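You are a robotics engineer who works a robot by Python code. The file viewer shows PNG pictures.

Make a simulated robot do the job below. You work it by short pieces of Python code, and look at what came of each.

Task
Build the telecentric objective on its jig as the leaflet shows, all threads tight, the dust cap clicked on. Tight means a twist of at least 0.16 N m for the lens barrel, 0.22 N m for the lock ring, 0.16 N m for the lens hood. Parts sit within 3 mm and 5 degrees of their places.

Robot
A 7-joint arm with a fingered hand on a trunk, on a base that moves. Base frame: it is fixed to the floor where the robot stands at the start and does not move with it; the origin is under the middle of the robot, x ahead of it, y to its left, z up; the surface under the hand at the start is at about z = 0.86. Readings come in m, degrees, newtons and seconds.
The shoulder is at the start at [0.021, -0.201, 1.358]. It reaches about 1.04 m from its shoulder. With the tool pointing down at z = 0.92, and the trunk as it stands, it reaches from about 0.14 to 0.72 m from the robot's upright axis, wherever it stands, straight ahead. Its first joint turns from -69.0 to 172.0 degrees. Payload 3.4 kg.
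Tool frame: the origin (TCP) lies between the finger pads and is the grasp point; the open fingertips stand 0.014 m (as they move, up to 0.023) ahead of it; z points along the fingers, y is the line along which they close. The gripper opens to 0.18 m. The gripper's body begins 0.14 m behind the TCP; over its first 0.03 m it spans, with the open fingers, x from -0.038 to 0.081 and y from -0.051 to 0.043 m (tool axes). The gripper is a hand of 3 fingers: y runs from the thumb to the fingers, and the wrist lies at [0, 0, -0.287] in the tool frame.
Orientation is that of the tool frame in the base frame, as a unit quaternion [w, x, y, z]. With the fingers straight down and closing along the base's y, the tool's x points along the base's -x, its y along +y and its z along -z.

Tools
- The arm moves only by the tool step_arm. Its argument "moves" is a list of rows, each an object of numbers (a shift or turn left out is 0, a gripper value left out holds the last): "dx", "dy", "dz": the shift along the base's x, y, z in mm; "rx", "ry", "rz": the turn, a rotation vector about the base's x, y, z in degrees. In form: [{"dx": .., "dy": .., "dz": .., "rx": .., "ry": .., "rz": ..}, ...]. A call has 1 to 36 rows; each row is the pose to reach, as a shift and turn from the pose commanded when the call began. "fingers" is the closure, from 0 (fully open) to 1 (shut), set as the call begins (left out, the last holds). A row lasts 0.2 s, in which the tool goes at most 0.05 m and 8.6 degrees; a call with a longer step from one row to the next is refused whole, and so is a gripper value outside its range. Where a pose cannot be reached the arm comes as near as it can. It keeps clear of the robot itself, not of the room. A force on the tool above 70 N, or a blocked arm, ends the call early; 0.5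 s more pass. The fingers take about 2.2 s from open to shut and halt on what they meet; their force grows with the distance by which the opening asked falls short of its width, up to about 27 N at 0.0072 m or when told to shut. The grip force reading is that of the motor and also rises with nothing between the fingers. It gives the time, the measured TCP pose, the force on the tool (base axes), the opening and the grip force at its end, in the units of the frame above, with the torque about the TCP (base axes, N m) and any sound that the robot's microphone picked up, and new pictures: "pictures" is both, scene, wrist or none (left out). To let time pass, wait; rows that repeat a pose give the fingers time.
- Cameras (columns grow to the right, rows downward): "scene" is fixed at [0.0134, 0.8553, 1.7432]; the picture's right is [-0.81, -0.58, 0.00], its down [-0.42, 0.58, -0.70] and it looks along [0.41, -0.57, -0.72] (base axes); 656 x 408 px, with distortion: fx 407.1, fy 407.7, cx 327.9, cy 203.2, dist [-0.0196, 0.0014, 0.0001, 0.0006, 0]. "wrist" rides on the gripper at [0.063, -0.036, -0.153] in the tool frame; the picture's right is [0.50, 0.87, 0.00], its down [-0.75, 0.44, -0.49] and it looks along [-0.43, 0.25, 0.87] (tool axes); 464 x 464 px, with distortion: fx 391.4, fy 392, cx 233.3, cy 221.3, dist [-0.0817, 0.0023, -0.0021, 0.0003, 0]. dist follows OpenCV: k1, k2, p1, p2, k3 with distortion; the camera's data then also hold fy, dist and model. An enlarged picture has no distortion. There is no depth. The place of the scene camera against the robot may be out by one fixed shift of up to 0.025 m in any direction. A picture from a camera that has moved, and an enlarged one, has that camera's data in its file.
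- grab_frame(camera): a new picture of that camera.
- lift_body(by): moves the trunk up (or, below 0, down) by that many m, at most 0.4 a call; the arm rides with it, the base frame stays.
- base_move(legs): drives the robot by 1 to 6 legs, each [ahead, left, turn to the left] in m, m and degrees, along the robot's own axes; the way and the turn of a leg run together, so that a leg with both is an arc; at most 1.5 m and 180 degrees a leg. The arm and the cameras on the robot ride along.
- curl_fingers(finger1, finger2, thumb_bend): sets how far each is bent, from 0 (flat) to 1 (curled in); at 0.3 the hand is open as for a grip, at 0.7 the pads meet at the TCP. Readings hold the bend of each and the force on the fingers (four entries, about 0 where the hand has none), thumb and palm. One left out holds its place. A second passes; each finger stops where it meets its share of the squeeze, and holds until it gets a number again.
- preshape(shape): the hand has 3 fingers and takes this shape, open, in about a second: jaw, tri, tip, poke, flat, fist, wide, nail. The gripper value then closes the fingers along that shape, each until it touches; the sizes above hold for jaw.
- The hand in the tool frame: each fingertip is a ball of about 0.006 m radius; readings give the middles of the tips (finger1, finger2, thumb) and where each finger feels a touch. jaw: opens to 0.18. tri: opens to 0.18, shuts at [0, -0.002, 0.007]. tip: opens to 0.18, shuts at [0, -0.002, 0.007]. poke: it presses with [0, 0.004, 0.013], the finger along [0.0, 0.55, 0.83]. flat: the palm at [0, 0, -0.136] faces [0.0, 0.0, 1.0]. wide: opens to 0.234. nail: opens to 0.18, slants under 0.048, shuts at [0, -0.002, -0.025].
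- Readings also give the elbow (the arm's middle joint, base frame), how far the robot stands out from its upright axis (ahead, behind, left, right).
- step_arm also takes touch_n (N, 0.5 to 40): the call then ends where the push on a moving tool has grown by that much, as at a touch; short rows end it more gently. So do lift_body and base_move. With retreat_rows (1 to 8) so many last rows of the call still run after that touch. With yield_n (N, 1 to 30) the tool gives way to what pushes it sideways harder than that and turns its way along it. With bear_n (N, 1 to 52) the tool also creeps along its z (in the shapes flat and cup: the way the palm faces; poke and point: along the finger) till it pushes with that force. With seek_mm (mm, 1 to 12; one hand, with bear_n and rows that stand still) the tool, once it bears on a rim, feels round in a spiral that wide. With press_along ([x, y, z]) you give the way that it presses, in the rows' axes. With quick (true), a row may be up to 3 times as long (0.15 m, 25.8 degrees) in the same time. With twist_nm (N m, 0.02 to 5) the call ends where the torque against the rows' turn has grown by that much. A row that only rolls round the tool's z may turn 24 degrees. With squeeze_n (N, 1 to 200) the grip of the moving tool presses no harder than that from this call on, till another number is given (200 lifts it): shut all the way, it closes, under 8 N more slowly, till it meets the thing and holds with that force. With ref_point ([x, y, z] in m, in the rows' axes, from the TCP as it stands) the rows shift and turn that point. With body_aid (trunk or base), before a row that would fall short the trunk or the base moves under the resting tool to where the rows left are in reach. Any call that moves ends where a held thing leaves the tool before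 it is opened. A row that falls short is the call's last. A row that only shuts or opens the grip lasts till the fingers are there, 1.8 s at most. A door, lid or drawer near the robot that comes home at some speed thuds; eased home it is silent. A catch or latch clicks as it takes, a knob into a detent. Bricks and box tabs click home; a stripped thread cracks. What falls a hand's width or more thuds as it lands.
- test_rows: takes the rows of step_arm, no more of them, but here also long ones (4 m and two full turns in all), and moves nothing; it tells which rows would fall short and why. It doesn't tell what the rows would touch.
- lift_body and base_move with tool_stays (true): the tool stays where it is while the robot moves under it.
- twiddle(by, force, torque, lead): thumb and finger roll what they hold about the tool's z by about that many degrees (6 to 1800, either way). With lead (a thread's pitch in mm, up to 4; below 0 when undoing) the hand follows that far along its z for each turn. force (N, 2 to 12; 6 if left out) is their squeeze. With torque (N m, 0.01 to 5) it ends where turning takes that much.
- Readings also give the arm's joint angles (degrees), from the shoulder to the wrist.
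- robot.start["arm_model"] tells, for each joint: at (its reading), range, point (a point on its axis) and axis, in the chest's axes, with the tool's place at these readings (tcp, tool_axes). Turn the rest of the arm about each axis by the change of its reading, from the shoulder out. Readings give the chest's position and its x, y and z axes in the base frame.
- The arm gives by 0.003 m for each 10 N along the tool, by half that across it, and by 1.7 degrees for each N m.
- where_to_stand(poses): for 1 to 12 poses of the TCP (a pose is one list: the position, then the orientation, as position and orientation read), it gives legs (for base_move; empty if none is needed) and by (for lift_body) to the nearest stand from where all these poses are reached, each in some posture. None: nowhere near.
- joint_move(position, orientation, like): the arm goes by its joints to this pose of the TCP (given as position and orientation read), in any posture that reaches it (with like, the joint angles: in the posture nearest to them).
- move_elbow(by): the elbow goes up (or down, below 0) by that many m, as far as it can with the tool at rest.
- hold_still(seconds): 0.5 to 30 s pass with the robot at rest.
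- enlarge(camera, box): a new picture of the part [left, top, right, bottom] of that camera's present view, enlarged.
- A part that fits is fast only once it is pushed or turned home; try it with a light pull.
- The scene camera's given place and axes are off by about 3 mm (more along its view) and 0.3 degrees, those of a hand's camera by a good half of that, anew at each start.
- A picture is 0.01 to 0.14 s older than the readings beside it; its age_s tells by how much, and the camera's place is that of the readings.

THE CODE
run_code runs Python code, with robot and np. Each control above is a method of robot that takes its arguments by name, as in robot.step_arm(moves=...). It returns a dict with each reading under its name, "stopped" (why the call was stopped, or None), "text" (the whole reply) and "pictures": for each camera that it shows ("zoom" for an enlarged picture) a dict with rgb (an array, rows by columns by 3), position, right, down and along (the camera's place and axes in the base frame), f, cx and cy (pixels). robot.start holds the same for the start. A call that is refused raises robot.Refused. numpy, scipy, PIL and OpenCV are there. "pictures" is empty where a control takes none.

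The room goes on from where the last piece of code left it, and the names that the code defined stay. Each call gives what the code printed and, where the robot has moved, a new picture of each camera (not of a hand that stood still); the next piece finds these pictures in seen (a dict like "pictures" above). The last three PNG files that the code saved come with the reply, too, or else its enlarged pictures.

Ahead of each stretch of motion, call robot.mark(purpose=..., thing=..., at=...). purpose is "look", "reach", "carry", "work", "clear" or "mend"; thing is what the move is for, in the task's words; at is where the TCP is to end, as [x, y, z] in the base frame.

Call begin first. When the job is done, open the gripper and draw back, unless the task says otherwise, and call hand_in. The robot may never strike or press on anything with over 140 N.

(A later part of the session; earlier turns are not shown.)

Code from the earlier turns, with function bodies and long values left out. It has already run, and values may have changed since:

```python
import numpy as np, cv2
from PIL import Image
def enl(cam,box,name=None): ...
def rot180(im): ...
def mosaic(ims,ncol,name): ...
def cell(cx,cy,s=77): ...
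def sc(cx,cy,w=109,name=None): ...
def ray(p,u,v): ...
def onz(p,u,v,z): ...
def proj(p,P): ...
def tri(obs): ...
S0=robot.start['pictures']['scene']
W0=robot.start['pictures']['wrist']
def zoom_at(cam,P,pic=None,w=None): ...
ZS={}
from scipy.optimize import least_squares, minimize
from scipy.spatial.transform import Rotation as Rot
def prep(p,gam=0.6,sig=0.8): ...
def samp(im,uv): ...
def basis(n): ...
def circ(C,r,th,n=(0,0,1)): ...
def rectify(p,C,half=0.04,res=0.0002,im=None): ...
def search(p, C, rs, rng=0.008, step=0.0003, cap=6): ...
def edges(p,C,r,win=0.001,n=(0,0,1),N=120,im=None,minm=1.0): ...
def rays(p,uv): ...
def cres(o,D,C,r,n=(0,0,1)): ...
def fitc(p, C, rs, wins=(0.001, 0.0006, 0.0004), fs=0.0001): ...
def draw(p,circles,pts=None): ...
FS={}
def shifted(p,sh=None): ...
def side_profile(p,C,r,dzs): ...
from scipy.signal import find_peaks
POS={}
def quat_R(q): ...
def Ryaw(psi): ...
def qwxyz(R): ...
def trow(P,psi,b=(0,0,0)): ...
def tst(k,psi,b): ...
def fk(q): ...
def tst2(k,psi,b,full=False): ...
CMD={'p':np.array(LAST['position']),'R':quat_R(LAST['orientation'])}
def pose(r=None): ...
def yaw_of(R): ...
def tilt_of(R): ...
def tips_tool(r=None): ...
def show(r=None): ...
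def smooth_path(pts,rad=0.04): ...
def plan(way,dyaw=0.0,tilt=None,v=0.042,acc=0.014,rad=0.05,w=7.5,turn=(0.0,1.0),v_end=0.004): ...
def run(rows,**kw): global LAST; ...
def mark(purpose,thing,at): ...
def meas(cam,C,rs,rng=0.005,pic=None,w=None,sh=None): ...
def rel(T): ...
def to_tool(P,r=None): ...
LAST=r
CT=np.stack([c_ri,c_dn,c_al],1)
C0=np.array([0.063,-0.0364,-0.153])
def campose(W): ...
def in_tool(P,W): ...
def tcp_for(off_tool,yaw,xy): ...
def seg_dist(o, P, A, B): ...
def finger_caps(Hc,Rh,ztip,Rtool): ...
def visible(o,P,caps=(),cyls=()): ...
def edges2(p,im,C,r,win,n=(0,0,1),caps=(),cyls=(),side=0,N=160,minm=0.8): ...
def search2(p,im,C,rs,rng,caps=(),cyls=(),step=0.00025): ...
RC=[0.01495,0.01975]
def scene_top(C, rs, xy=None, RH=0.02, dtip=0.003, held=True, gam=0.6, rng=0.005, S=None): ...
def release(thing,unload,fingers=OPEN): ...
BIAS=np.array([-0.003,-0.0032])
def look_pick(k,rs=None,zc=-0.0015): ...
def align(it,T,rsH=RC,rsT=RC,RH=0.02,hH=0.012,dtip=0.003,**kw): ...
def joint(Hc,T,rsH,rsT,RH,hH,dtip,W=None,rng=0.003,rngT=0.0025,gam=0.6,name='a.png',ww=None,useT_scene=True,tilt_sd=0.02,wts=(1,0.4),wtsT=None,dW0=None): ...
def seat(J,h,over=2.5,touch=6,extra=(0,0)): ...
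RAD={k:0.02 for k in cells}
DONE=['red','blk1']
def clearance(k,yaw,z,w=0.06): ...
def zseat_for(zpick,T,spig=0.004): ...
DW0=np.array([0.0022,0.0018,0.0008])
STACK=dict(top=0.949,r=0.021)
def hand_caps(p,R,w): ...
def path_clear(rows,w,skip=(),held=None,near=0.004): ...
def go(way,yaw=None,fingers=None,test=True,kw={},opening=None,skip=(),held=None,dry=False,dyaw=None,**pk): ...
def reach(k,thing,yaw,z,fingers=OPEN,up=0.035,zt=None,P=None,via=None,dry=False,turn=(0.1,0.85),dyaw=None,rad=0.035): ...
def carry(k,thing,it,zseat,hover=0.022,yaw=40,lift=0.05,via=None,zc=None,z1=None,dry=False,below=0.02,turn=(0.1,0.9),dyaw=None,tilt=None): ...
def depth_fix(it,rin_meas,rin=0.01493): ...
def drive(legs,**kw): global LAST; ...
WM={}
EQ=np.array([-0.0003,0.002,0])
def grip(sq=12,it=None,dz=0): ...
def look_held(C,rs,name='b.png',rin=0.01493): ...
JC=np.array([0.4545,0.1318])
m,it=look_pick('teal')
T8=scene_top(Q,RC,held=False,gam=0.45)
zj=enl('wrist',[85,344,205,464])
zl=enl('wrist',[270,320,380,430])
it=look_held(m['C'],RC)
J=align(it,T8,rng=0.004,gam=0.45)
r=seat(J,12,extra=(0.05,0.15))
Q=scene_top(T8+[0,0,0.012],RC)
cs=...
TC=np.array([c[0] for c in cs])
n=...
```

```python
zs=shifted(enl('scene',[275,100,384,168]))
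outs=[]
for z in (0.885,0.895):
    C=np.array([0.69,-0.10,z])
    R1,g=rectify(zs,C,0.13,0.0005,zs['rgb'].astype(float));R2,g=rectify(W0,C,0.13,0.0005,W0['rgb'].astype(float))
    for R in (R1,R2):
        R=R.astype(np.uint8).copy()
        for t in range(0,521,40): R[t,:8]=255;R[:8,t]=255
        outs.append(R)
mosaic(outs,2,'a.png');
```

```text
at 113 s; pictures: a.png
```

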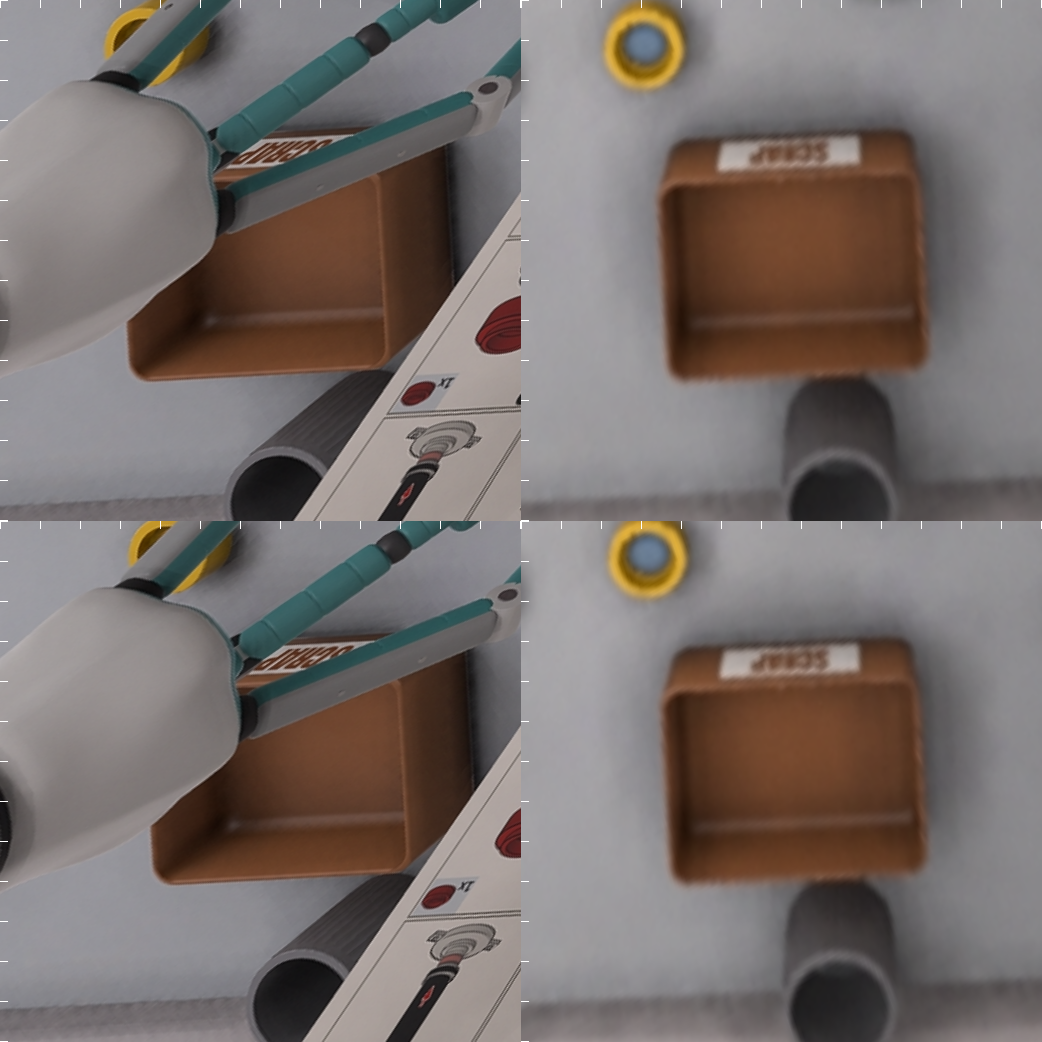

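```python
TC=np.array([[0.6455,-0.160],[0.640,-0.033],[0.736,-0.027],[0.742,-0.154]]);n=0
for i in range(4):
    for t in np.linspace(0,1,9)[:-1]:
        POS['tray%d'%n]=np.r_[TC[i]*(1-t)+TC[(i+1)%4]*t,0.896];RAD['tray%d'%n]=0.004;n+=1
print([(y,clearance('yellow',y,0.877)) for y in (40,50,55,60,70)])
rows=reach('yellow','yellow lens cell',55,0.8772,up=0.042,zt=0.99,dry=True)
r=release('teal lens cell',2.2)
r=reach('yellow','yellow lens cell',55,0.8772,up=0.042,zt=0.99)
m,it=look_pick('yellow');print(depth_fix(it,m['rs'][0]))
T9=scene_top(Q,RC,held=False)
```

```text
[(40, (np.float64(16.1), 'tray3')), (50, (np.float64(25.3), 'tray3')), (55, (np.float64(22.9), 'tray0')), (60, (np.float64(19.1), 'tray0')), (70, (np.float64(11.1), 'tray0'))]
clear mm [(15, 'stack'), (23, 'tray0'), (30, 'tray3')] rows 15
t 113.5 stop None p [0.4574 0.1319 0.9983] cmd [0.4559 0.13   0.997 ] yaw 40.0 tilt [ 0.15 -0.07] F [0.6, 0.8, -0.4] T [-0.03, -0.02, -0.01] w 0.055 g 0.0
   q [98.5, 54.8, -111.5, 110.8, -91.1, 74.7, 109.9] tips [[0.0288, 0.0181, 0.0067], [-0.0285, 0.0169, 0.0066], [0.0002, -0.0318, 0.0075]] ff [0.1, 0.1, 0.1, 0.0, 0.0, 0.0]
    {"joints allow a turn about the tool's z of": [60.0, -280.0]}
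clear mm [(17, 'stack'), (23, 'tray0'), (30, 'tray3')] rows 15
t 117.1 stop None p [ 0.5893 -0.172   0.8794] cmd [ 0.5889 -0.1736  0.8772] yaw 55.4 tilt [-0.1  -0.05] F [0.0, 0.1, 0.2] T [0.01, 0.04, 0.02] w 0.0599 g 0.0
   q [84.2, 62.6, -113.9, 62.1, -78.4, 62.9, 36.8] tips [[0.0317, 0.0195, 0.007], [-0.0304, 0.0179, 0.007], [0.0, -0.0358, 0.008]] ff [0.0, 0.0, 0.0, 0.1, 0.0, 0.0]
    {"joints allow a turn about the tool's z of": [140.0, -200.0]}
yellow [ 0.5893 -0.1711  0.8745] [15.01 19.98] in tool [-0.0004  0.0019  0.0039]
[-4.86339135e-05  1.69504419e-03  3.11207168e-03]
scene: top on axis at z=0.9982, sideways 0.70 mm, r [14.94 19.69], n [154, 90]
at 117 s; pictures: scene, wrist, s.png
```

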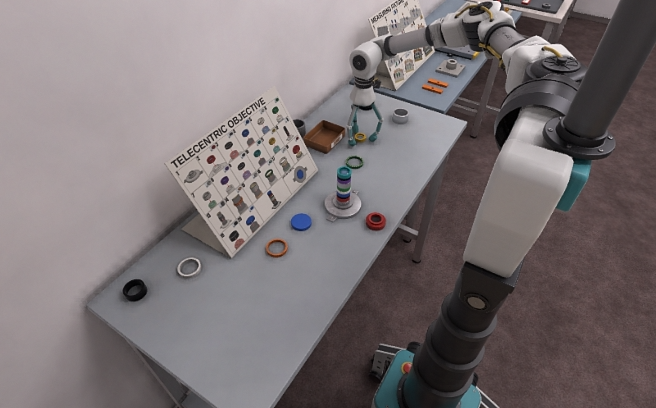

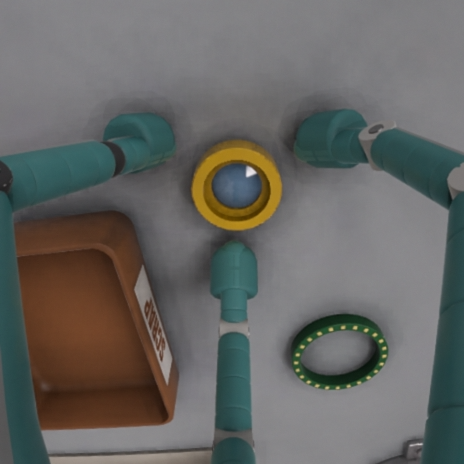

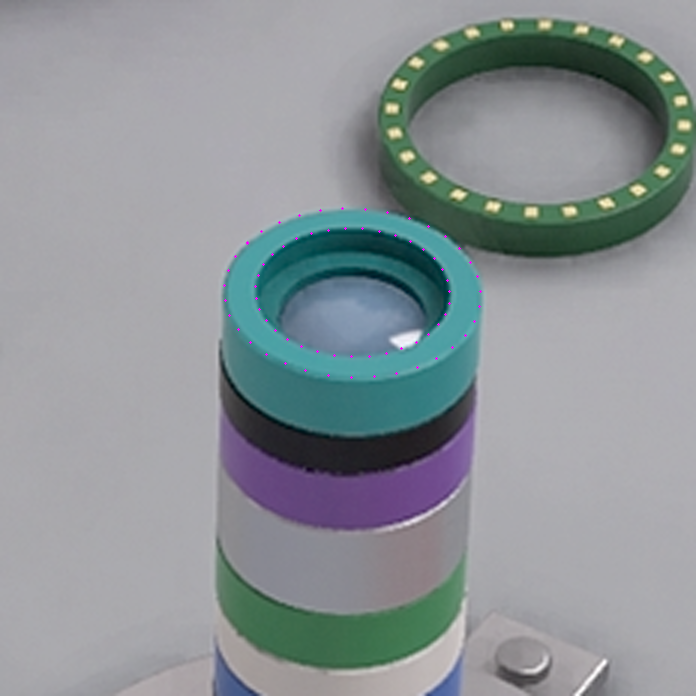

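```python
r=grip(13)
it=look_held(m['C'],RC)
assert min(r['finger forces'][i] for i in (0,1,4))>5
r=carry('yellow','yellow lens cell',it,zseat_for(CMD['p'][2],T9),z1=1.02,hover=0.024)
J=align(it,T9,rng=0.004)
```

```text
t 118.8 stop None p [ 0.5893 -0.1723  0.8793] cmd [ 0.5889 -0.1736  0.8772] yaw 55.4 tilt [-0.1  -0.05] F [-0.1, 0.4, 0.0] T [-0.01, 0.0, -0.02] w 0.0362 g 13.3
   q [84.2, 62.6, -113.9, 62.0, -78.4, 62.9, 36.7] tips [[0.0201, 0.0127, 0.0072], [-0.021, 0.0123, 0.0071], [-0.0004, -0.021, 0.0056]] ff [12.6, 12.5, 0.0, 0.0, 12.9, 0.0]
    {'mean force': [-0.04, -0.07, 0.03], 'touch': [[0.0169, 0.011, 0.0062], [-0.0179, 0.0107, 0.0068], [0.0003, -0.0175, 0.0058]], "joints allow a turn about the tool's z of": [140.0, -200.0]}
held [ 0.5888 -0.1702  0.8745] [15.03 20.11] in tool [-0.0006  0.0026  0.0028]
clear mm [(23, 'tray0'), (30, 'tray31'), (32, 'tray2')] rows 15
t 122.2 stop None p [0.4562 0.1312 1.0365] cmd [0.4557 0.1294 1.0344] yaw 40.5 tilt [0.07 0.15] F [-0.2, -0.3, 0.3] T [-0.01, -0.01, 0.01] w 0.0359 g 13.2
   q [102.3, 55.8, -110.4, 111.7, -87.8, 77.8, 108.8] tips [[0.0209, 0.0119, 0.0067], [-0.021, 0.0127, 0.0079], [-0.0001, -0.022, 0.006]] ff [12.5, 12.0, 0.1, 0.1, 11.9, 0.0]
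    {'touch': [[0.0178, 0.0095, 0.0071], [-0.0184, 0.0117, 0.007], [-0.0003, -0.0182, 0.006]], "joints allow a turn about the tool's z of": [60.0, -280.0]}
held [0.4581 0.1345 1.0355] held-target mm [ 0.81 -0.78 37.29] dW [3.1 2.7 1. ] tilt deg [-0.42  0.19] r [14.95 19.77 15.07 19.51] res 0.023 n [160, 97, 40, 48, 139, 60]
   target in scene now [-0.23  0.11  0.  ] [14.9  19.84]
   in tool [-0.0005  0.0022  0.0025] held - cmd [3.5 3.1 3.6]
at 122 s; pictures: scene, wrist, b.png, a.png
```

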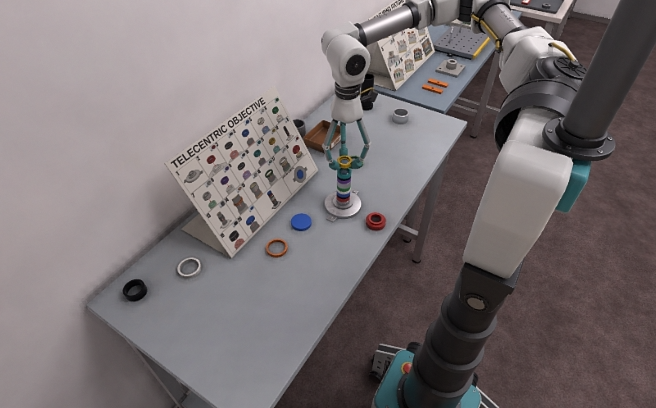

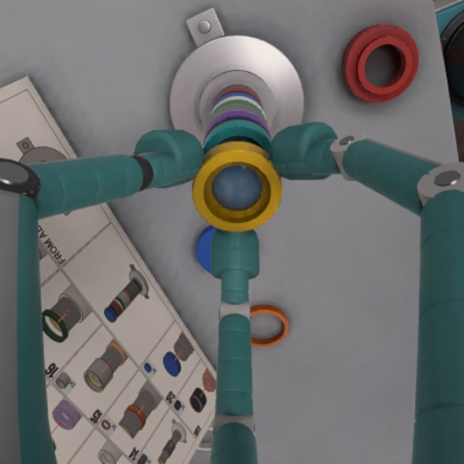

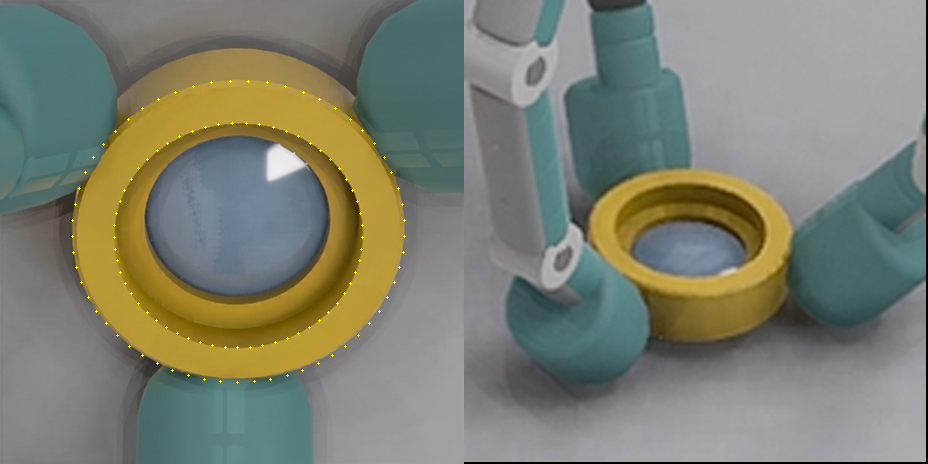

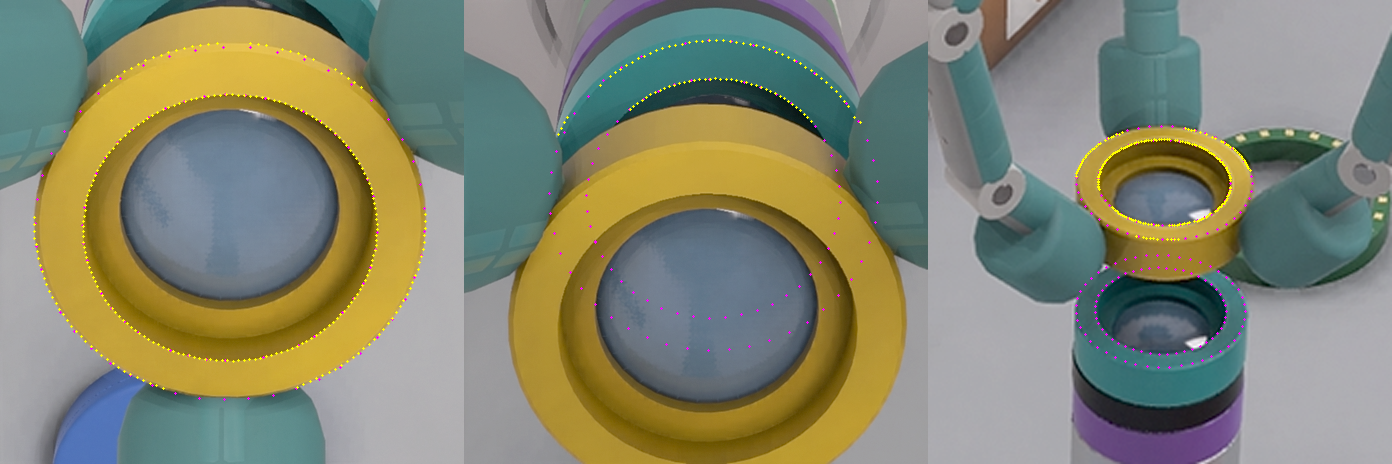

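```python
r=seat(J,12,extra=(0.25,0.2))
Q=scene_top(T9+[0,0,0.012],RC);print('rise',(Q[2]-T9[2])*1000,'excess',(Q[2]-0.894-0.116)*1000)
```

```text
t 124.1 stop None p [0.4555 0.1318 1.0097] cmd [0.4551 0.1304 1.0066] yaw 40.5 tilt [0.18 0.19] F [1.0, 0.4, 3.5] T [0.03, -0.03, 0.01] w 0.036 g 12.7
   q [99.6, 55.2, -111.1, 111.2, -90.1, 75.4, 109.4] tips [[0.0199, 0.0127, 0.0074], [-0.0209, 0.0116, 0.0074], [-0.0001, -0.022, 0.006]] ff [12.4, 13.3, 0.0, 0.0, 12.3, 0.0]
    {'touch': [[0.0173, 0.0105, 0.0066], [-0.0186, 0.0102, 0.007], [0.0, -0.0181, 0.0065]], "joints allow a turn about the tool's z of": [60.0, -280.0]}
scene: top on axis at z=1.0095, sideways -0.44 mm, r [14.9  19.62], n [134, 65]
rise 11.337058680120805 excess -0.47883666755745014
at 124 s; pictures: scene, wrist, s.png
```

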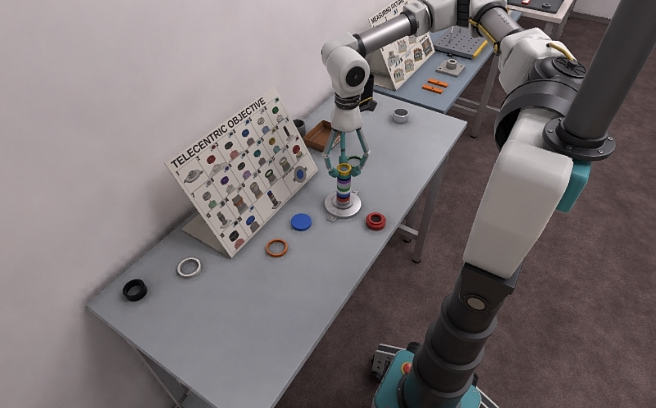

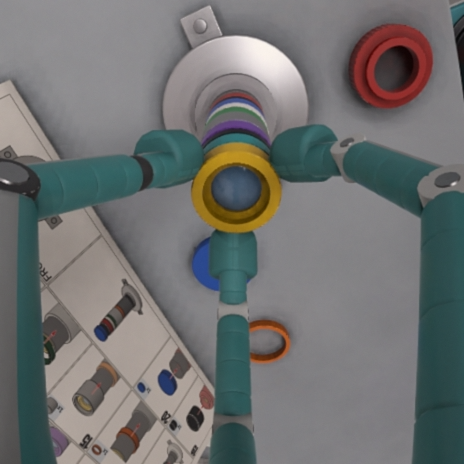

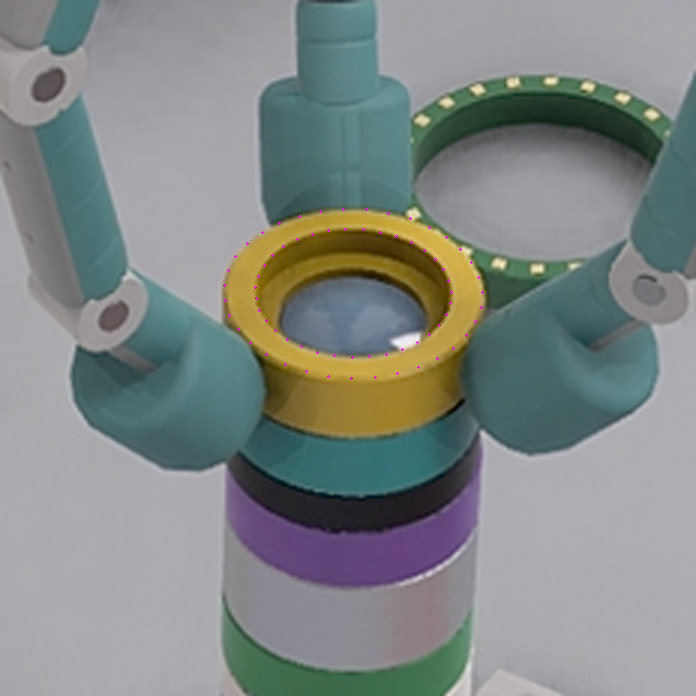

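```python
DONE.append('yellow');STACK['top']=1.011
r=release('yellow lens cell',2.0,fingers=0.6)
p=CMD['p'];r=go([[p[0],p[1],p[2]+0.05]],test=False)
T10=scene_top(Q,RC,held=False)
Wtop=robot.grab_frame(camera='wrist')['pictures']['wrist']
mtop=meas('wrist',T10-DW0,RC,pic=Wtop);print(mtop['C'],mtop['rs'])
b=np.array(LAST['robot x, y, heading']);d=Rot.from_euler('z',-b[2],degrees=True).apply([0.115-b[0],0.12-b[1],0])
mark('reach','lens barrel',[POS['barrel'][0],POS['barrel'][1],0.964])
r=drive([[float(d[0]),float(d[1]),0.0]])
```

```text
t 125.1 stop None p [0.4553 0.1314 1.0094] cmd [0.4551 0.1304 1.0086] yaw 40.5 tilt [0.18 0.19] F [-0.9, 0.5, 0.2] T [-0.02, 0.0, -0.01] w 0.0527 g 0.1
   q [99.5, 55.2, -111.1, 111.3, -90.1, 75.5, 109.4] tips [[0.0286, 0.0172, 0.0072], [-0.0291, 0.0175, 0.0071], [0.0004, -0.0307, 0.0072]] ff [0.0, 0.0, 0.0, 0.0, 0.0, 0.1]
    {"joints allow a turn about the tool's z of": [60.0, -280.0]}
t 126.5 stop None p [0.456  0.1314 1.0603] cmd [0.4551 0.1304 1.0586] yaw 40.5 tilt [0.18 0.19] F [0.8, 0.7, 0.3] T [0.0, -0.03, 0.0] w 0.0714 g 0.0
   q [103.9, 56.0, -109.1, 112.1, -86.0, 79.9, 108.8] tips [[0.0375, 0.0221, 0.0063], [-0.0359, 0.0205, 0.0067], [0.0, -0.0418, 0.0072]] ff [0.0, 0.1, 0.0, 0.0, 0.1, 0.0]
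    {"joints allow a turn about the tool's z of": [60.0, -280.0]}
scene: top on axis at z=1.0094, sideways -0.60 mm, r [14.9 19.7], n [151, 90]
[0.45621827 0.13314308 1.00855615] [0.01498487 0.0199052 ]
base [1.100e-03 2.996e-01 4.800e+00] -> [0.1145 0.1185 4.5   ] [0.542, 0.283, 0.267, 0.589]
t 128.8 stop None p [ 0.5684 -0.0495  1.0603] cmd [ 0.5676 -0.0531  1.0586] yaw 40.3 tilt [0.28 0.23] F [0.6, 0.8, -0.3] T [-0.02, 0.02, -0.01] w 0.0714 g 0.1
   q [103.9, 56.0, -109.1, 112.0, -86.0, 79.9, 108.8] tips [[0.0375, 0.0221, 0.0063], [-0.0359, 0.0205, 0.0067], [0.0, -0.0418, 0.0072]] ff [0.0, 0.0, 0.0, 0.2, 0.0, 0.1]
at 129 s; pictures: scene, wrist, s.png
```

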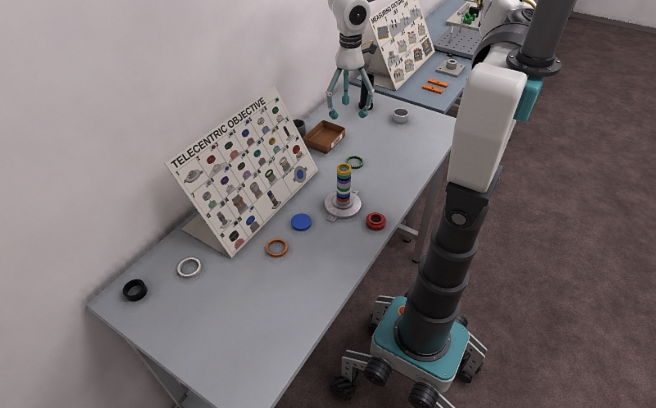

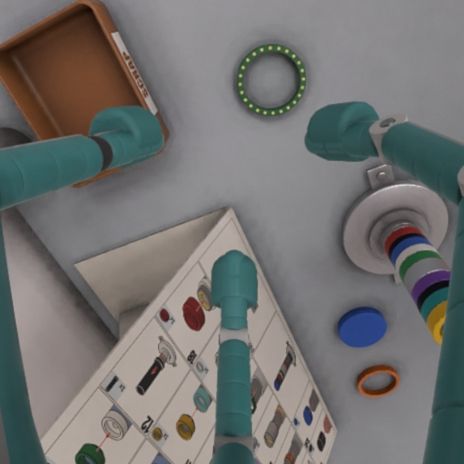

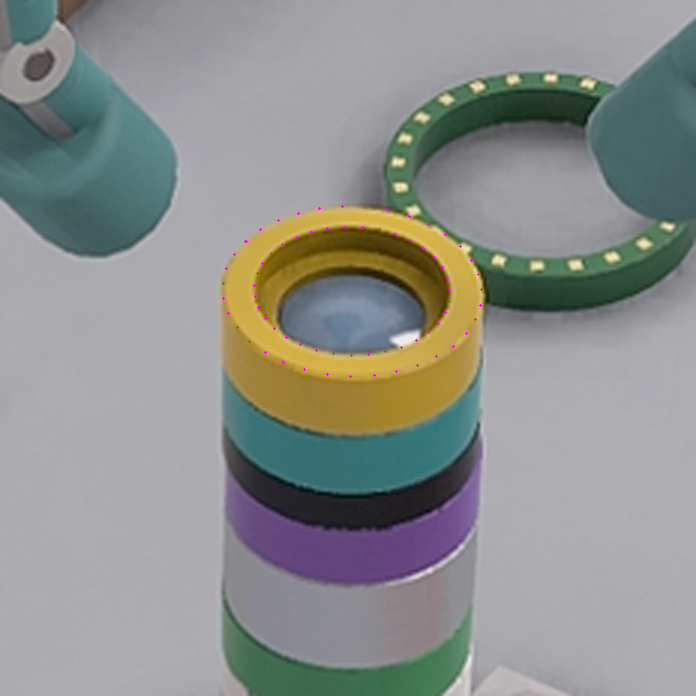

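```python
def wrist_pic(p,R):
    M=R.as_matrix()@CT
    return dict(position=np.array(p)+R.apply(C0),right=M[:,0],down=M[:,1],along=M[:,2],f=391.4,fy=392.,cx=233.3,cy=221.3,dist=W0['dist'])
A=wrist_pic(*campose(WM['purple']['z']));B=wrist_pic([0.3267,0.5977,0.8798],Ryaw(50.3))
def az(p,pts): return [np.degrees(np.arctan2(ray(p,*q)[1][1],ray(p,*q)[1][0])) for q in pts]
aA=az(A,[(202,383),(197,462)]);aB=az(B,[(104,412),(91,461)]);print(aA,aB,A['position'],B['position'])
dA=np.array([np.cos(np.radians(np.mean(aA))),np.sin(np.radians(np.mean(aA)))]);dB=np.array([np.cos(np.radians(np.mean(aB))),np.sin(np.radians(np.mean(aB)))])
t=np.linalg.solve(np.stack([dA,-dB],1),(B['position']-A['position'])[:2]);print('corner',A['position'][:2]+t[0]*dA)
zb=shifted(ZS['barrel']);Cb=POS['barrel']
for r_ in (0.027,0.028,0.029):
    dzs=np.arange(0.09,0.14,0.0002);V=side_profile(zb,Cb,r_,dzs);G=np.median(np.linalg.norm(np.gradient(V,axis=0),axis=-1),axis=1)
    pk,_=find_peaks(G,height=0.8,prominence=0.5);print(r_,[(round(dzs[i]*1000,1),round(G[i],1)) for i in pk])
I=cv2.resize((255*(zb['rgb']/255)**0.45).astype(np.uint8),None,fx=3,fy=3,interpolation=cv2.INTER_CUBIC)
for C,r_ in ((Cb,0.024),([Cb[0],Cb[1],0.860],0.028),([Cb[0],Cb[1],0.872],0.028)):
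    for uv in (proj(zb,circ(C,r_,np.linspace(0,6.28,40)))+0.5)*3-0.5: cv2.circle(I,(int(round(uv[0])),int(round(uv[1]))),1,(255,0,255),-1)
Image.fromarray(I[230:1000,700:1200]).save('a.png')
Wn=seen['wrist'];Image.fromarray((255*(Wn['rgb']/255)**0.7).astype(np.uint8)).resize((928,928),Image.LANCZOS).save('b.png')
print(campose(Wn)[0]-CMD['p'])
```

```text
[np.float64(69.51231421560136), np.float64(69.69910853433926)] [np.float64(60.16911855696745), np.float64(60.36390959336727)] [0.4254 0.3962 1.1705] [0.31446377 0.52597668 1.0328    ]
corner [0.77047821 1.32437052]
0.027 [(np.float64(114.2), np.float64(1.3)), (np.float64(118.0), np.float64(5.9)), (np.float64(119.6), np.float64(2.7)), (np.float64(128.0), np.float64(2.3)), (np.float64(130.2), np.float64(20.7)), (np.float64(133.8), np.float64(2.4))]
0.028 [(np.float64(111.2), np.float64(1.2)), (np.float64(117.2), np.float64(6.0)), (np.float64(118.8), np.float64(2.2)), (np.float64(127.2), np.float64(2.2)), (np.float64(129.4), np.float64(20.8)), (np.float64(133.0), np.float64(2.4))]
0.029 [(np.float64(111.2), np.float64(1.2)), (np.float64(116.6), np.float64(5.5)), (np.float64(118.0), np.float64(2.1)), (np.float64(126.6), np.float64(2.3)), (np.float64(128.8), np.float64(20.6)), (np.float64(132.4), np.float64(2.4))]
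[0.00169586 0.00156317 0.00360985]
at 129 s; pictures: a.png, b.png
```

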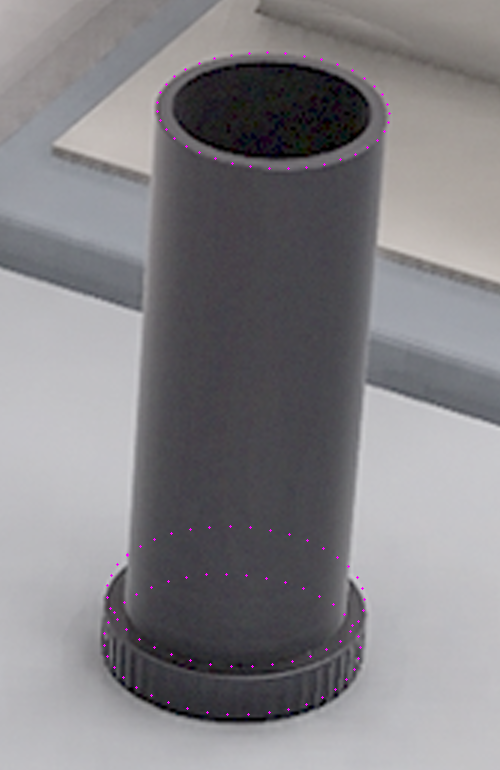

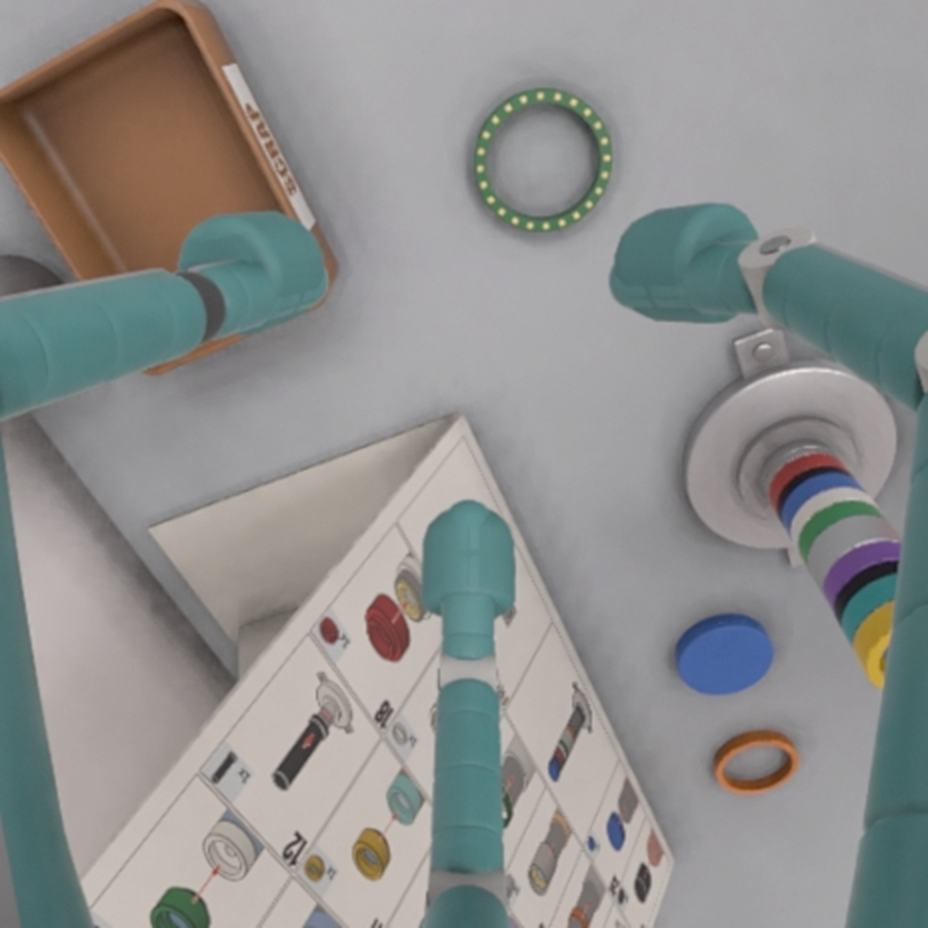

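```python
POS['barrel']=onz(zb,*proj(ZS['barrel'],FS['barrel'][0])[0],0.989);print(POS['barrel'])
CMD['p']=CMD['p']+[0.0007,0.0,0]
xy=tcp_for(EQ,200,POS['barrel'][:2]+BIAS)
mark('reach','lens barrel',[xy[0],xy[1],0.966])
way=[[xy[0],xy[1],1.058],[xy[0],xy[1],1.025]]
r=go(way,dyaw=160,fingers=0.6,opening=0.072,skip=('barrel',),rad=0.03,turn=(0,0.92),w=8.2)
RB=[0.0208,0.0238]
W=robot.grab_frame(camera='wrist')['pictures']['wrist']
m=meas('wrist',POS['barrel']-[0.001,0.001,0.001],RB,pic=W,rng=0.006);print(m['C'],m['rs'],in_tool(m['C'],W))
Image.fromarray(draw(dict(m['z'],rgb=(255*(m['z']['rgb']/255)**0.5).astype(np.uint8)),[(m['C'],r_) for r_ in m['rs']])).save('a.png')
```

```text
[ 0.68810347 -0.36519466  0.989     ]
clear mm [(109, 'leaflet'), (147, 'tray0'), (147, 'tray1')] rows 25
t 134.9 stop None p [ 0.6849 -0.3622  1.0255] cmd [ 0.6847 -0.3664  1.025 ] yaw -159.6 tilt [-0.11 -0.02] F [-0.4, 0.3, 0.2] T [0.0, 0.0, 0.01] w 0.0714 g 0.1
   q [97.4, 71.1, -107.5, 72.3, -84.8, 80.6, -105.2] tips [[0.0375, 0.0221, 0.0063], [-0.0359, 0.0205, 0.0067], [0.0, -0.0418, 0.0072]] ff [0.0, 0.1, 0.1, 0.1, 0.1, 0.0]
    {"joints allow a turn about the tool's z of": [280.0, -60.0]}
[ 0.68664964 -0.36931101  0.988     ] [0.02060116 0.02384554] [0.00015404 0.00506666 0.03881874]
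at 135 s; pictures: scene, wrist, a.png
```

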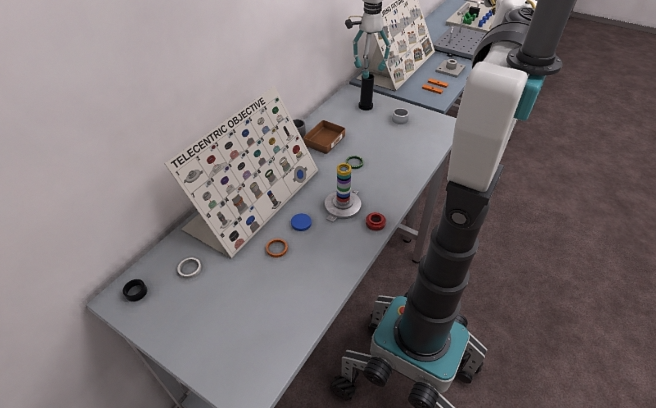

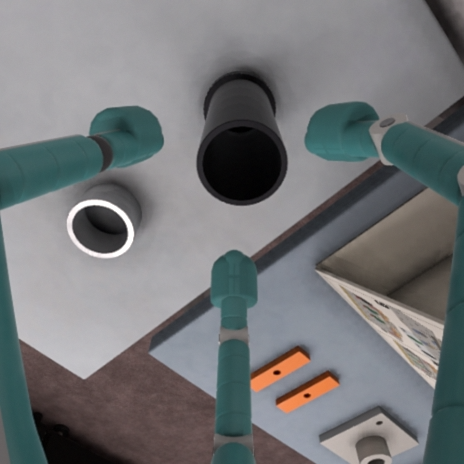

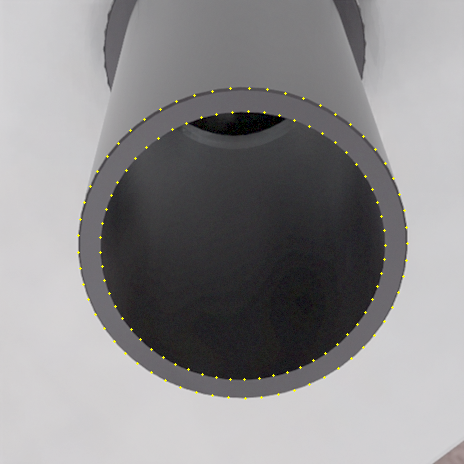

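```python
Wb=W;mb=m
print(tri([(m['z'],*proj(m['z'],m['C'])[0]),(zb,*proj(ZS['barrel'],FS['barrel'][0])[0])]))
zf=zoom_at('wrist',[m['C'][0],m['C'][1],0.875],Wb,w=100)
def arcfit(z,C,r,side,gam=0.45,caps=(),cyls=(),free_r=True,wins=(0.0015,0.0008,0.0005)):
    im=prep(z,gam);C=np.array(C,float);o=np.array(z['position']);r0=r
    for win in wins:
        E=edges2(z,im,C,r,win,caps=caps,cyls=cyls,side=side);D=rays(z,E)
        s=least_squares(lambda x:np.r_[cres(o,D,np.array([x[0],x[1],C[2]]),x[2]),np.repeat((x[2]-r0)*(0.05 if free_r else 3),4)],[C[0],C[1],r],loss='cauchy',f_scale=0.00015,x_scale=0.001);C[:2]=s.x[:2];r=s.x[2]
    return C,r,E
cyl=[(m['C'],0.0248,0.873,0.988)]
I=(255*(zf['rgb']/255)**0.45).astype(np.uint8);I=cv2.resize(I,None,fx=2,fy=2,interpolation=cv2.INTER_CUBIC)
for z_,col in ((0.871,(255,0,255)),(0.859,(0,255,255))):
    for uv in (proj(zf,circ([m['C'][0],m['C'][1],z_],0.0285,np.linspace(0,6.28,60)))+0.5)*2-0.5: cv2.circle(I,(int(round(uv[0])),int(round(uv[1]))),1,col,-1)
Image.fromarray(I).save('a.png')
a=enl('wrist',[364,0,464,130])['rgb'];Image.fromarray((255*(a/255)**0.5).astype(np.uint8)).save('b.png')
```

```text
(array([ 0.68800262, -0.36799529,  0.98845674]), [np.float64(0.001605815981956856), np.float64(0.0016058159819568596)])
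at 135 s; pictures: a.png, b.png
```

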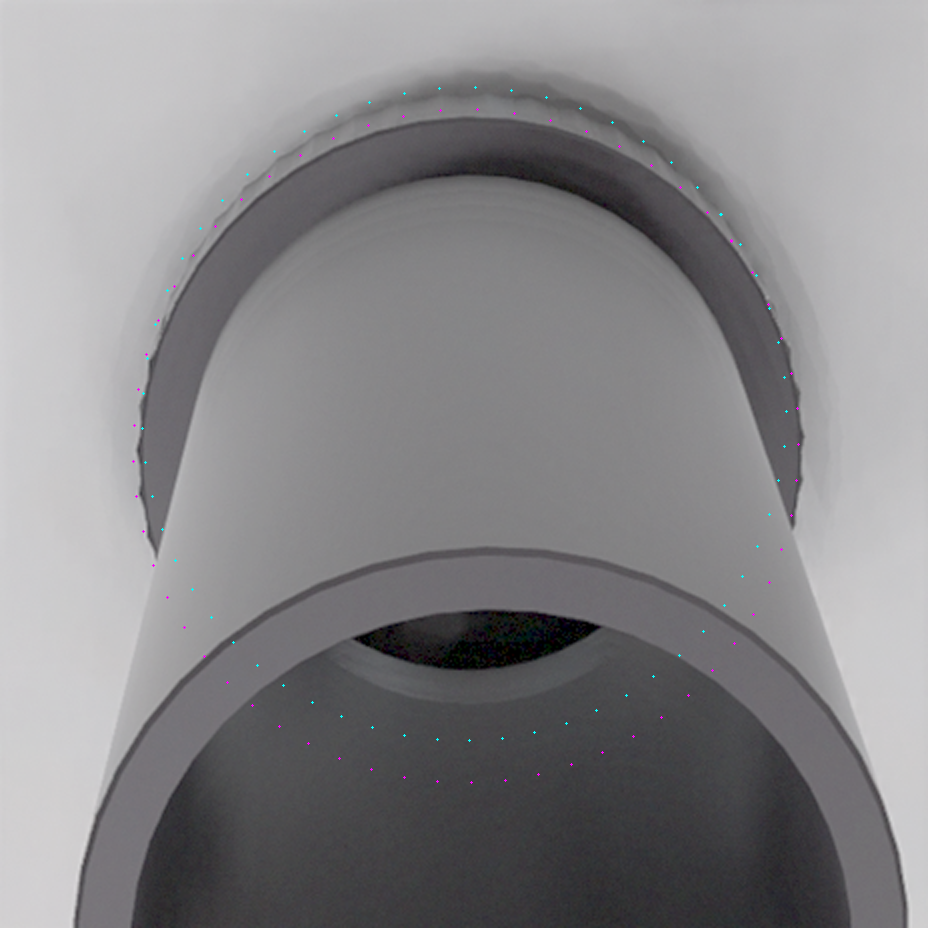

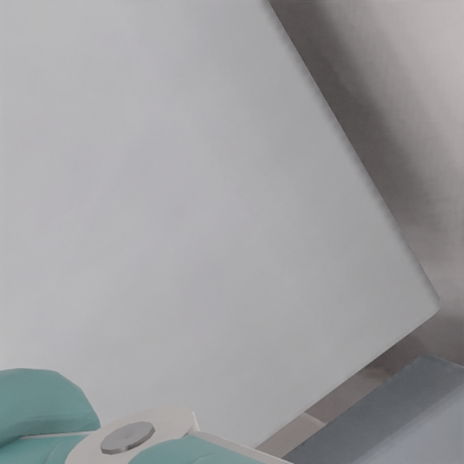

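```python
itb=in_tool(mb['C'],Wb);d=CMD['R'].apply(np.r_[(itb-EQ)[:2],0]);p=CMD['p']
r=go([[p[0]+d[0],p[1]+d[1],1.003],[p[0]+d[0],p[1]+d[1],0.966]],rad=0.01,test=False)
def barrel_wrist(ztop_tool,xy_tool,L=0.117,name='a.png',W=None):
    W=W or robot.grab_frame(camera='wrist')['pictures']['wrist'];pc,Rc=campose(W)
    Ct=pc+Rc.apply([xy_tool[0],xy_tool[1],ztop_tool])
    zt=zoom_at('wrist',Ct,W,int(2*0.029/((Ct-W['position'])@W['along'])*391));im=prep(zt,0.45)
    Ct=search2(zt,im,Ct,RB,0.005);rs=list(RB);o=np.array(W['position'])
    for win in (0.0008,0.0005,0.0004):
        EE=[edges2(zt,im,Ct,r_,win) for r_ in rs];D=[rays(zt,e) for e in EE]
        s=least_squares(lambda x:np.concatenate([(1,0.5)[i]*cres(o,dd,np.array([x[0],x[1],Ct[2]]),x[2+i]) for i,dd in enumerate(D)]),[Ct[0],Ct[1]]+rs,loss='cauchy',f_scale=0.0001,x_scale=0.001);Ct[:2]=s.x[:2];rs=list(s.x[2:])
    Ct0=Ct.copy();rs0=list(rs);k=0.0207/rs[0];Ct=o+(Ct-o)*k
    Cf=Ct-[0,0,L];zf=zoom_at('wrist',Cf,W,int(2*0.036/((Cf-W['position'])@W['along'])*391));imf=prep(zf,0.45)
    caps=finger_caps(Ct,0.026,pc[2]-0.007,Rc);rf=[0.024,0.0278]
    vis=[(Ct,0.0232,Cf[2]+0.006,Ct[2])]
    Cf=search2(zf,imf,Cf,rf,0.004,caps,vis)
    for win in (0.0009,0.0006,0.0005):
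        EF=[edges2(zf,imf,Cf,rf[0],win,caps=caps,side=1),edges2(zf,imf,Cf,rf[1],win,caps=caps,cyls=[((Ct+Cf)/2,0.0255,Cf[2]+0.004,Ct[2])])];D=[rays(zf,e) for e in EF]
        s=least_squares(lambda x:np.concatenate([cres(o,dd,np.array([x[0],x[1],Cf[2]]),x[2+i]) for i,dd in enumerate(D)]+[np.repeat((x[2]-0.024)*1.0,4)]),[Cf[0],Cf[1]]+rf,loss='cauchy',f_scale=0.0001,x_scale=0.001);Cf[:2]=s.x[:2];rf=list(s.x[2:])
    a,b=in_tool(Ct,W),in_tool(Cf,W)
    print('top',a.round(4),np.round(np.array(rs0)*k*1000,2),'flange',b.round(4),np.round(np.array(rf)*1000,2),'flange-top tool mm',((b-a)*1000).round(2),'base',((Cf-Ct)*1000).round(2),[len(e) for e in EF])
    ims=[]
    for z,E in ((zt,EE),(zf,EF)):
        I=np.ascontiguousarray((255*(z['rgb']/255)**0.5).astype(np.uint8))
        for e in E:
            for uv in e: cv2.circle(I,(int(round(uv[0])),int(round(uv[1]))),1,(255,255,0),-1)
        ims.append(I)
    mosaic(ims,2,name);return dict(top=a,fl=b,Ct=Ct,Cf=Cf,W=W,zf=zf,EF=EF,rf=rf,zt=zt,EE=EE)
B0=barrel_wrist(-0.021,EQ[:2])
```

```text
t 136.5 stop None p [ 0.6864 -0.3655  0.9667] cmd [ 0.6862 -0.3691  0.966 ] yaw -159.6 tilt [-0.11 -0.02] F [0.5, 0.0, -0.1] T [-0.01, 0.03, -0.03] w 0.0714 g 0.0
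   q [90.8, 69.6, -108.0, 69.7, -84.0, 73.8, -106.5] tips [[0.0375, 0.0221, 0.0063], [-0.0359, 0.0205, 0.0067], [0.0, -0.0418, 0.0072]] ff [0.0, 0.0, 0.1, 0.0, 0.0, 0.0]
    {"joints allow a turn about the tool's z of": [280.0, -60.0]}
top [ 0.0003  0.0018 -0.019 ] [20.7  23.94] flange [0.0003 0.0024 0.098 ] [23.95 28.52] flange-top tool mm [2.00e-02 6.10e-01 1.17e+02] base [-5.00e-02 -5.90e-01 -1.17e+02] [72, 86]
at 136 s; pictures: scene, wrist, a.png
```

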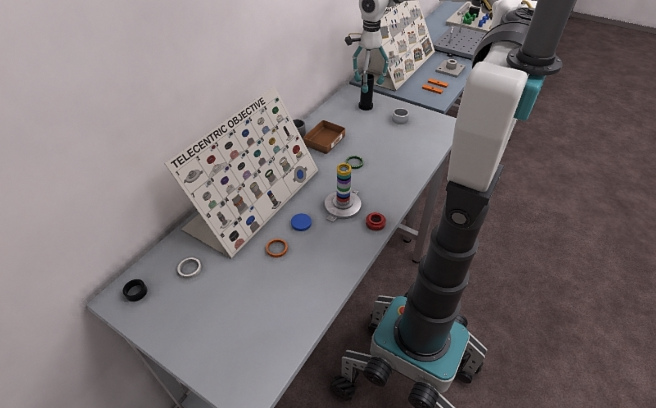

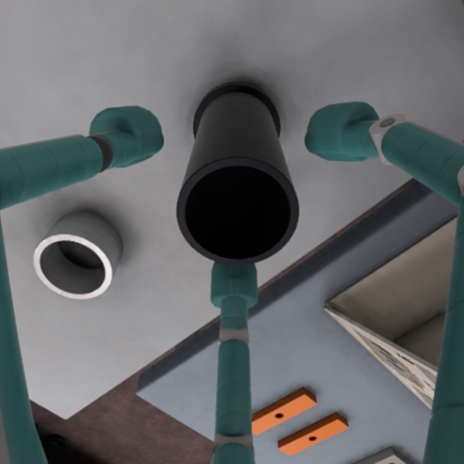

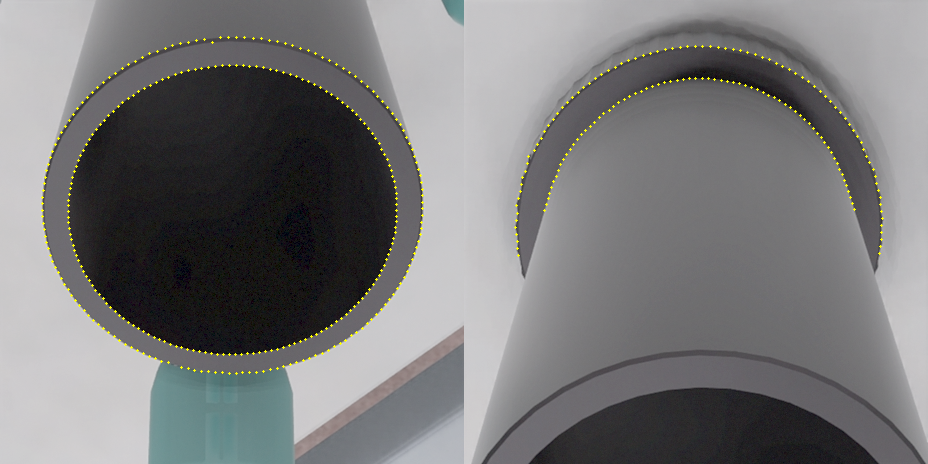

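```python
r=grip(20)
B1=barrel_wrist(-0.019,B0['top'][:2])
```

```text
t 138.4 stop None p [ 0.6865 -0.3657  0.9664] cmd [ 0.6862 -0.3691  0.966 ] yaw -159.6 tilt [-0.23 -0.04] F [0.4, 0.4, -0.8] T [-0.06, -0.01, -0.03] w 0.0434 g 20.4
   q [90.8, 69.6, -108.1, 69.7, -84.0, 73.8, -106.4] tips [[0.0251, 0.015, 0.0068], [-0.023, 0.0131, 0.0064], [-0.0001, -0.024, 0.0063]] ff [18.2, 19.0, 0.1, 0.1, 19.2, 0.1]
    {'mean force': [-0.05, 0.09, -0.02], 'touch': [[0.0222, 0.0146, 0.0065], [-0.0198, 0.0116, 0.0069], [0.0001, -0.0212, 0.0055]], "joints allow a turn about the tool's z of": [280.0, -60.0]}
top [ 0.0006  0.0032 -0.0195] [20.7  23.88] flange [0.0008 0.0021 0.0975] [24.   28.58] flange-top tool mm [  0.15  -1.09 117.  ] base [  -0.51    0.94 -117.  ] [72, 86]
at 138 s; pictures: scene, wrist, a.png
```

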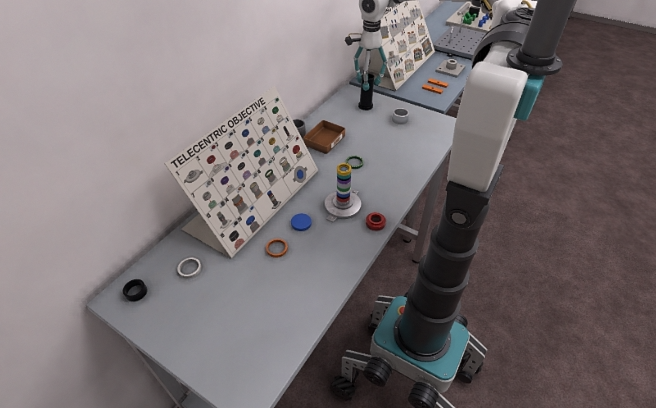

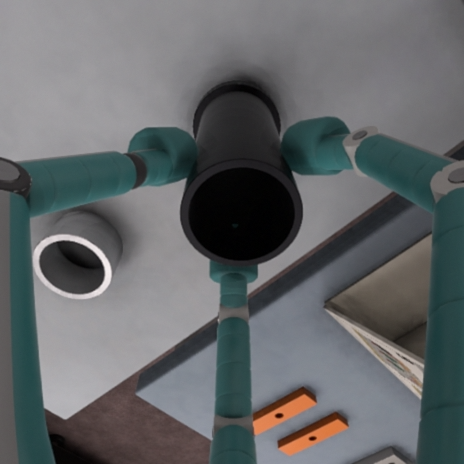

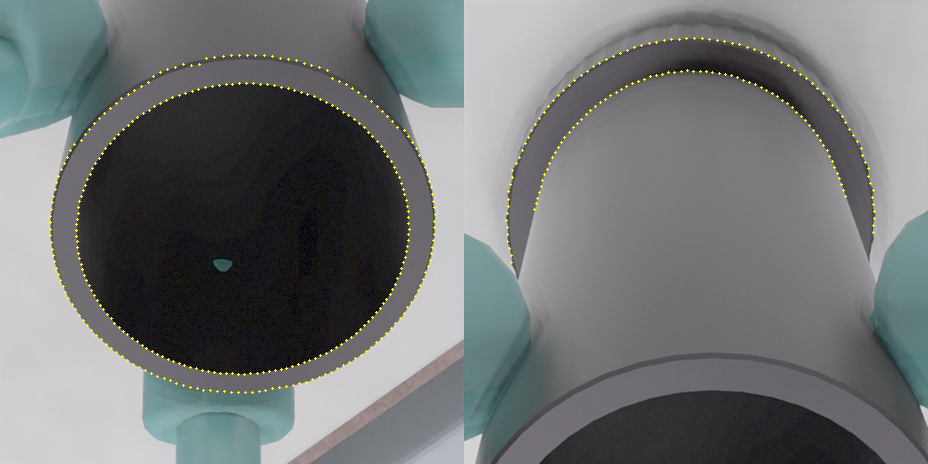

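```python
Rc0=campose(B0['W'])[1];vb=(B0['Cf']-B0['Ct']).copy();vb[2]=0
BIAS_AX=Rc0.inv().apply(vb)
def axis_tool(B): a=(B['fl']-B['top'])-BIAS_AX;return a/np.linalg.norm(a)
def tilt_fix(R,a):
    v=R.apply(a);rv=np.cross(v,[0,0,-1.]);return np.degrees(rv[:2])
print('axis tool',axis_tool(B1),'cmd tilt',tilt_of(CMD['R']))
dyaw=128;Rend=Rot.from_euler('z',dyaw,degrees=True)*CMD['R']
tl=tilt_fix(Rend,axis_tool(B1));print(tl)
Rend2=Rot.from_rotvec(np.r_[tl,0],degrees=True)*Rend
xy=JC+[0.0,0.0008]-Rend2.apply(B1['fl'])[:2];p=CMD['p']
mark('carry','lens barrel',[xy[0],xy[1],0.987])
way=[[p[0],p[1],1.06],[0.56,-0.09,1.17],[xy[0],xy[1],1.195],[xy[0],xy[1],1.183]]
rows=go(way,dyaw=dyaw,tilt=tl,opening=0.044,skip=('barrel',),held=(0.029,0.107),rad=0.05,turn=(0.08,0.95),w=8.0,dry=True)
```

```text
axis tool [ 0.00342396 -0.01390163  0.99989751] cmd tilt [0.10788447 0.03862823]
[ 0.50720096 -0.68828561]
clear mm [(73, 'stack'), (96, 'sleeve'), (118, 'tray0')] rows 22
at 138 s; pictures: scene, wrist
```

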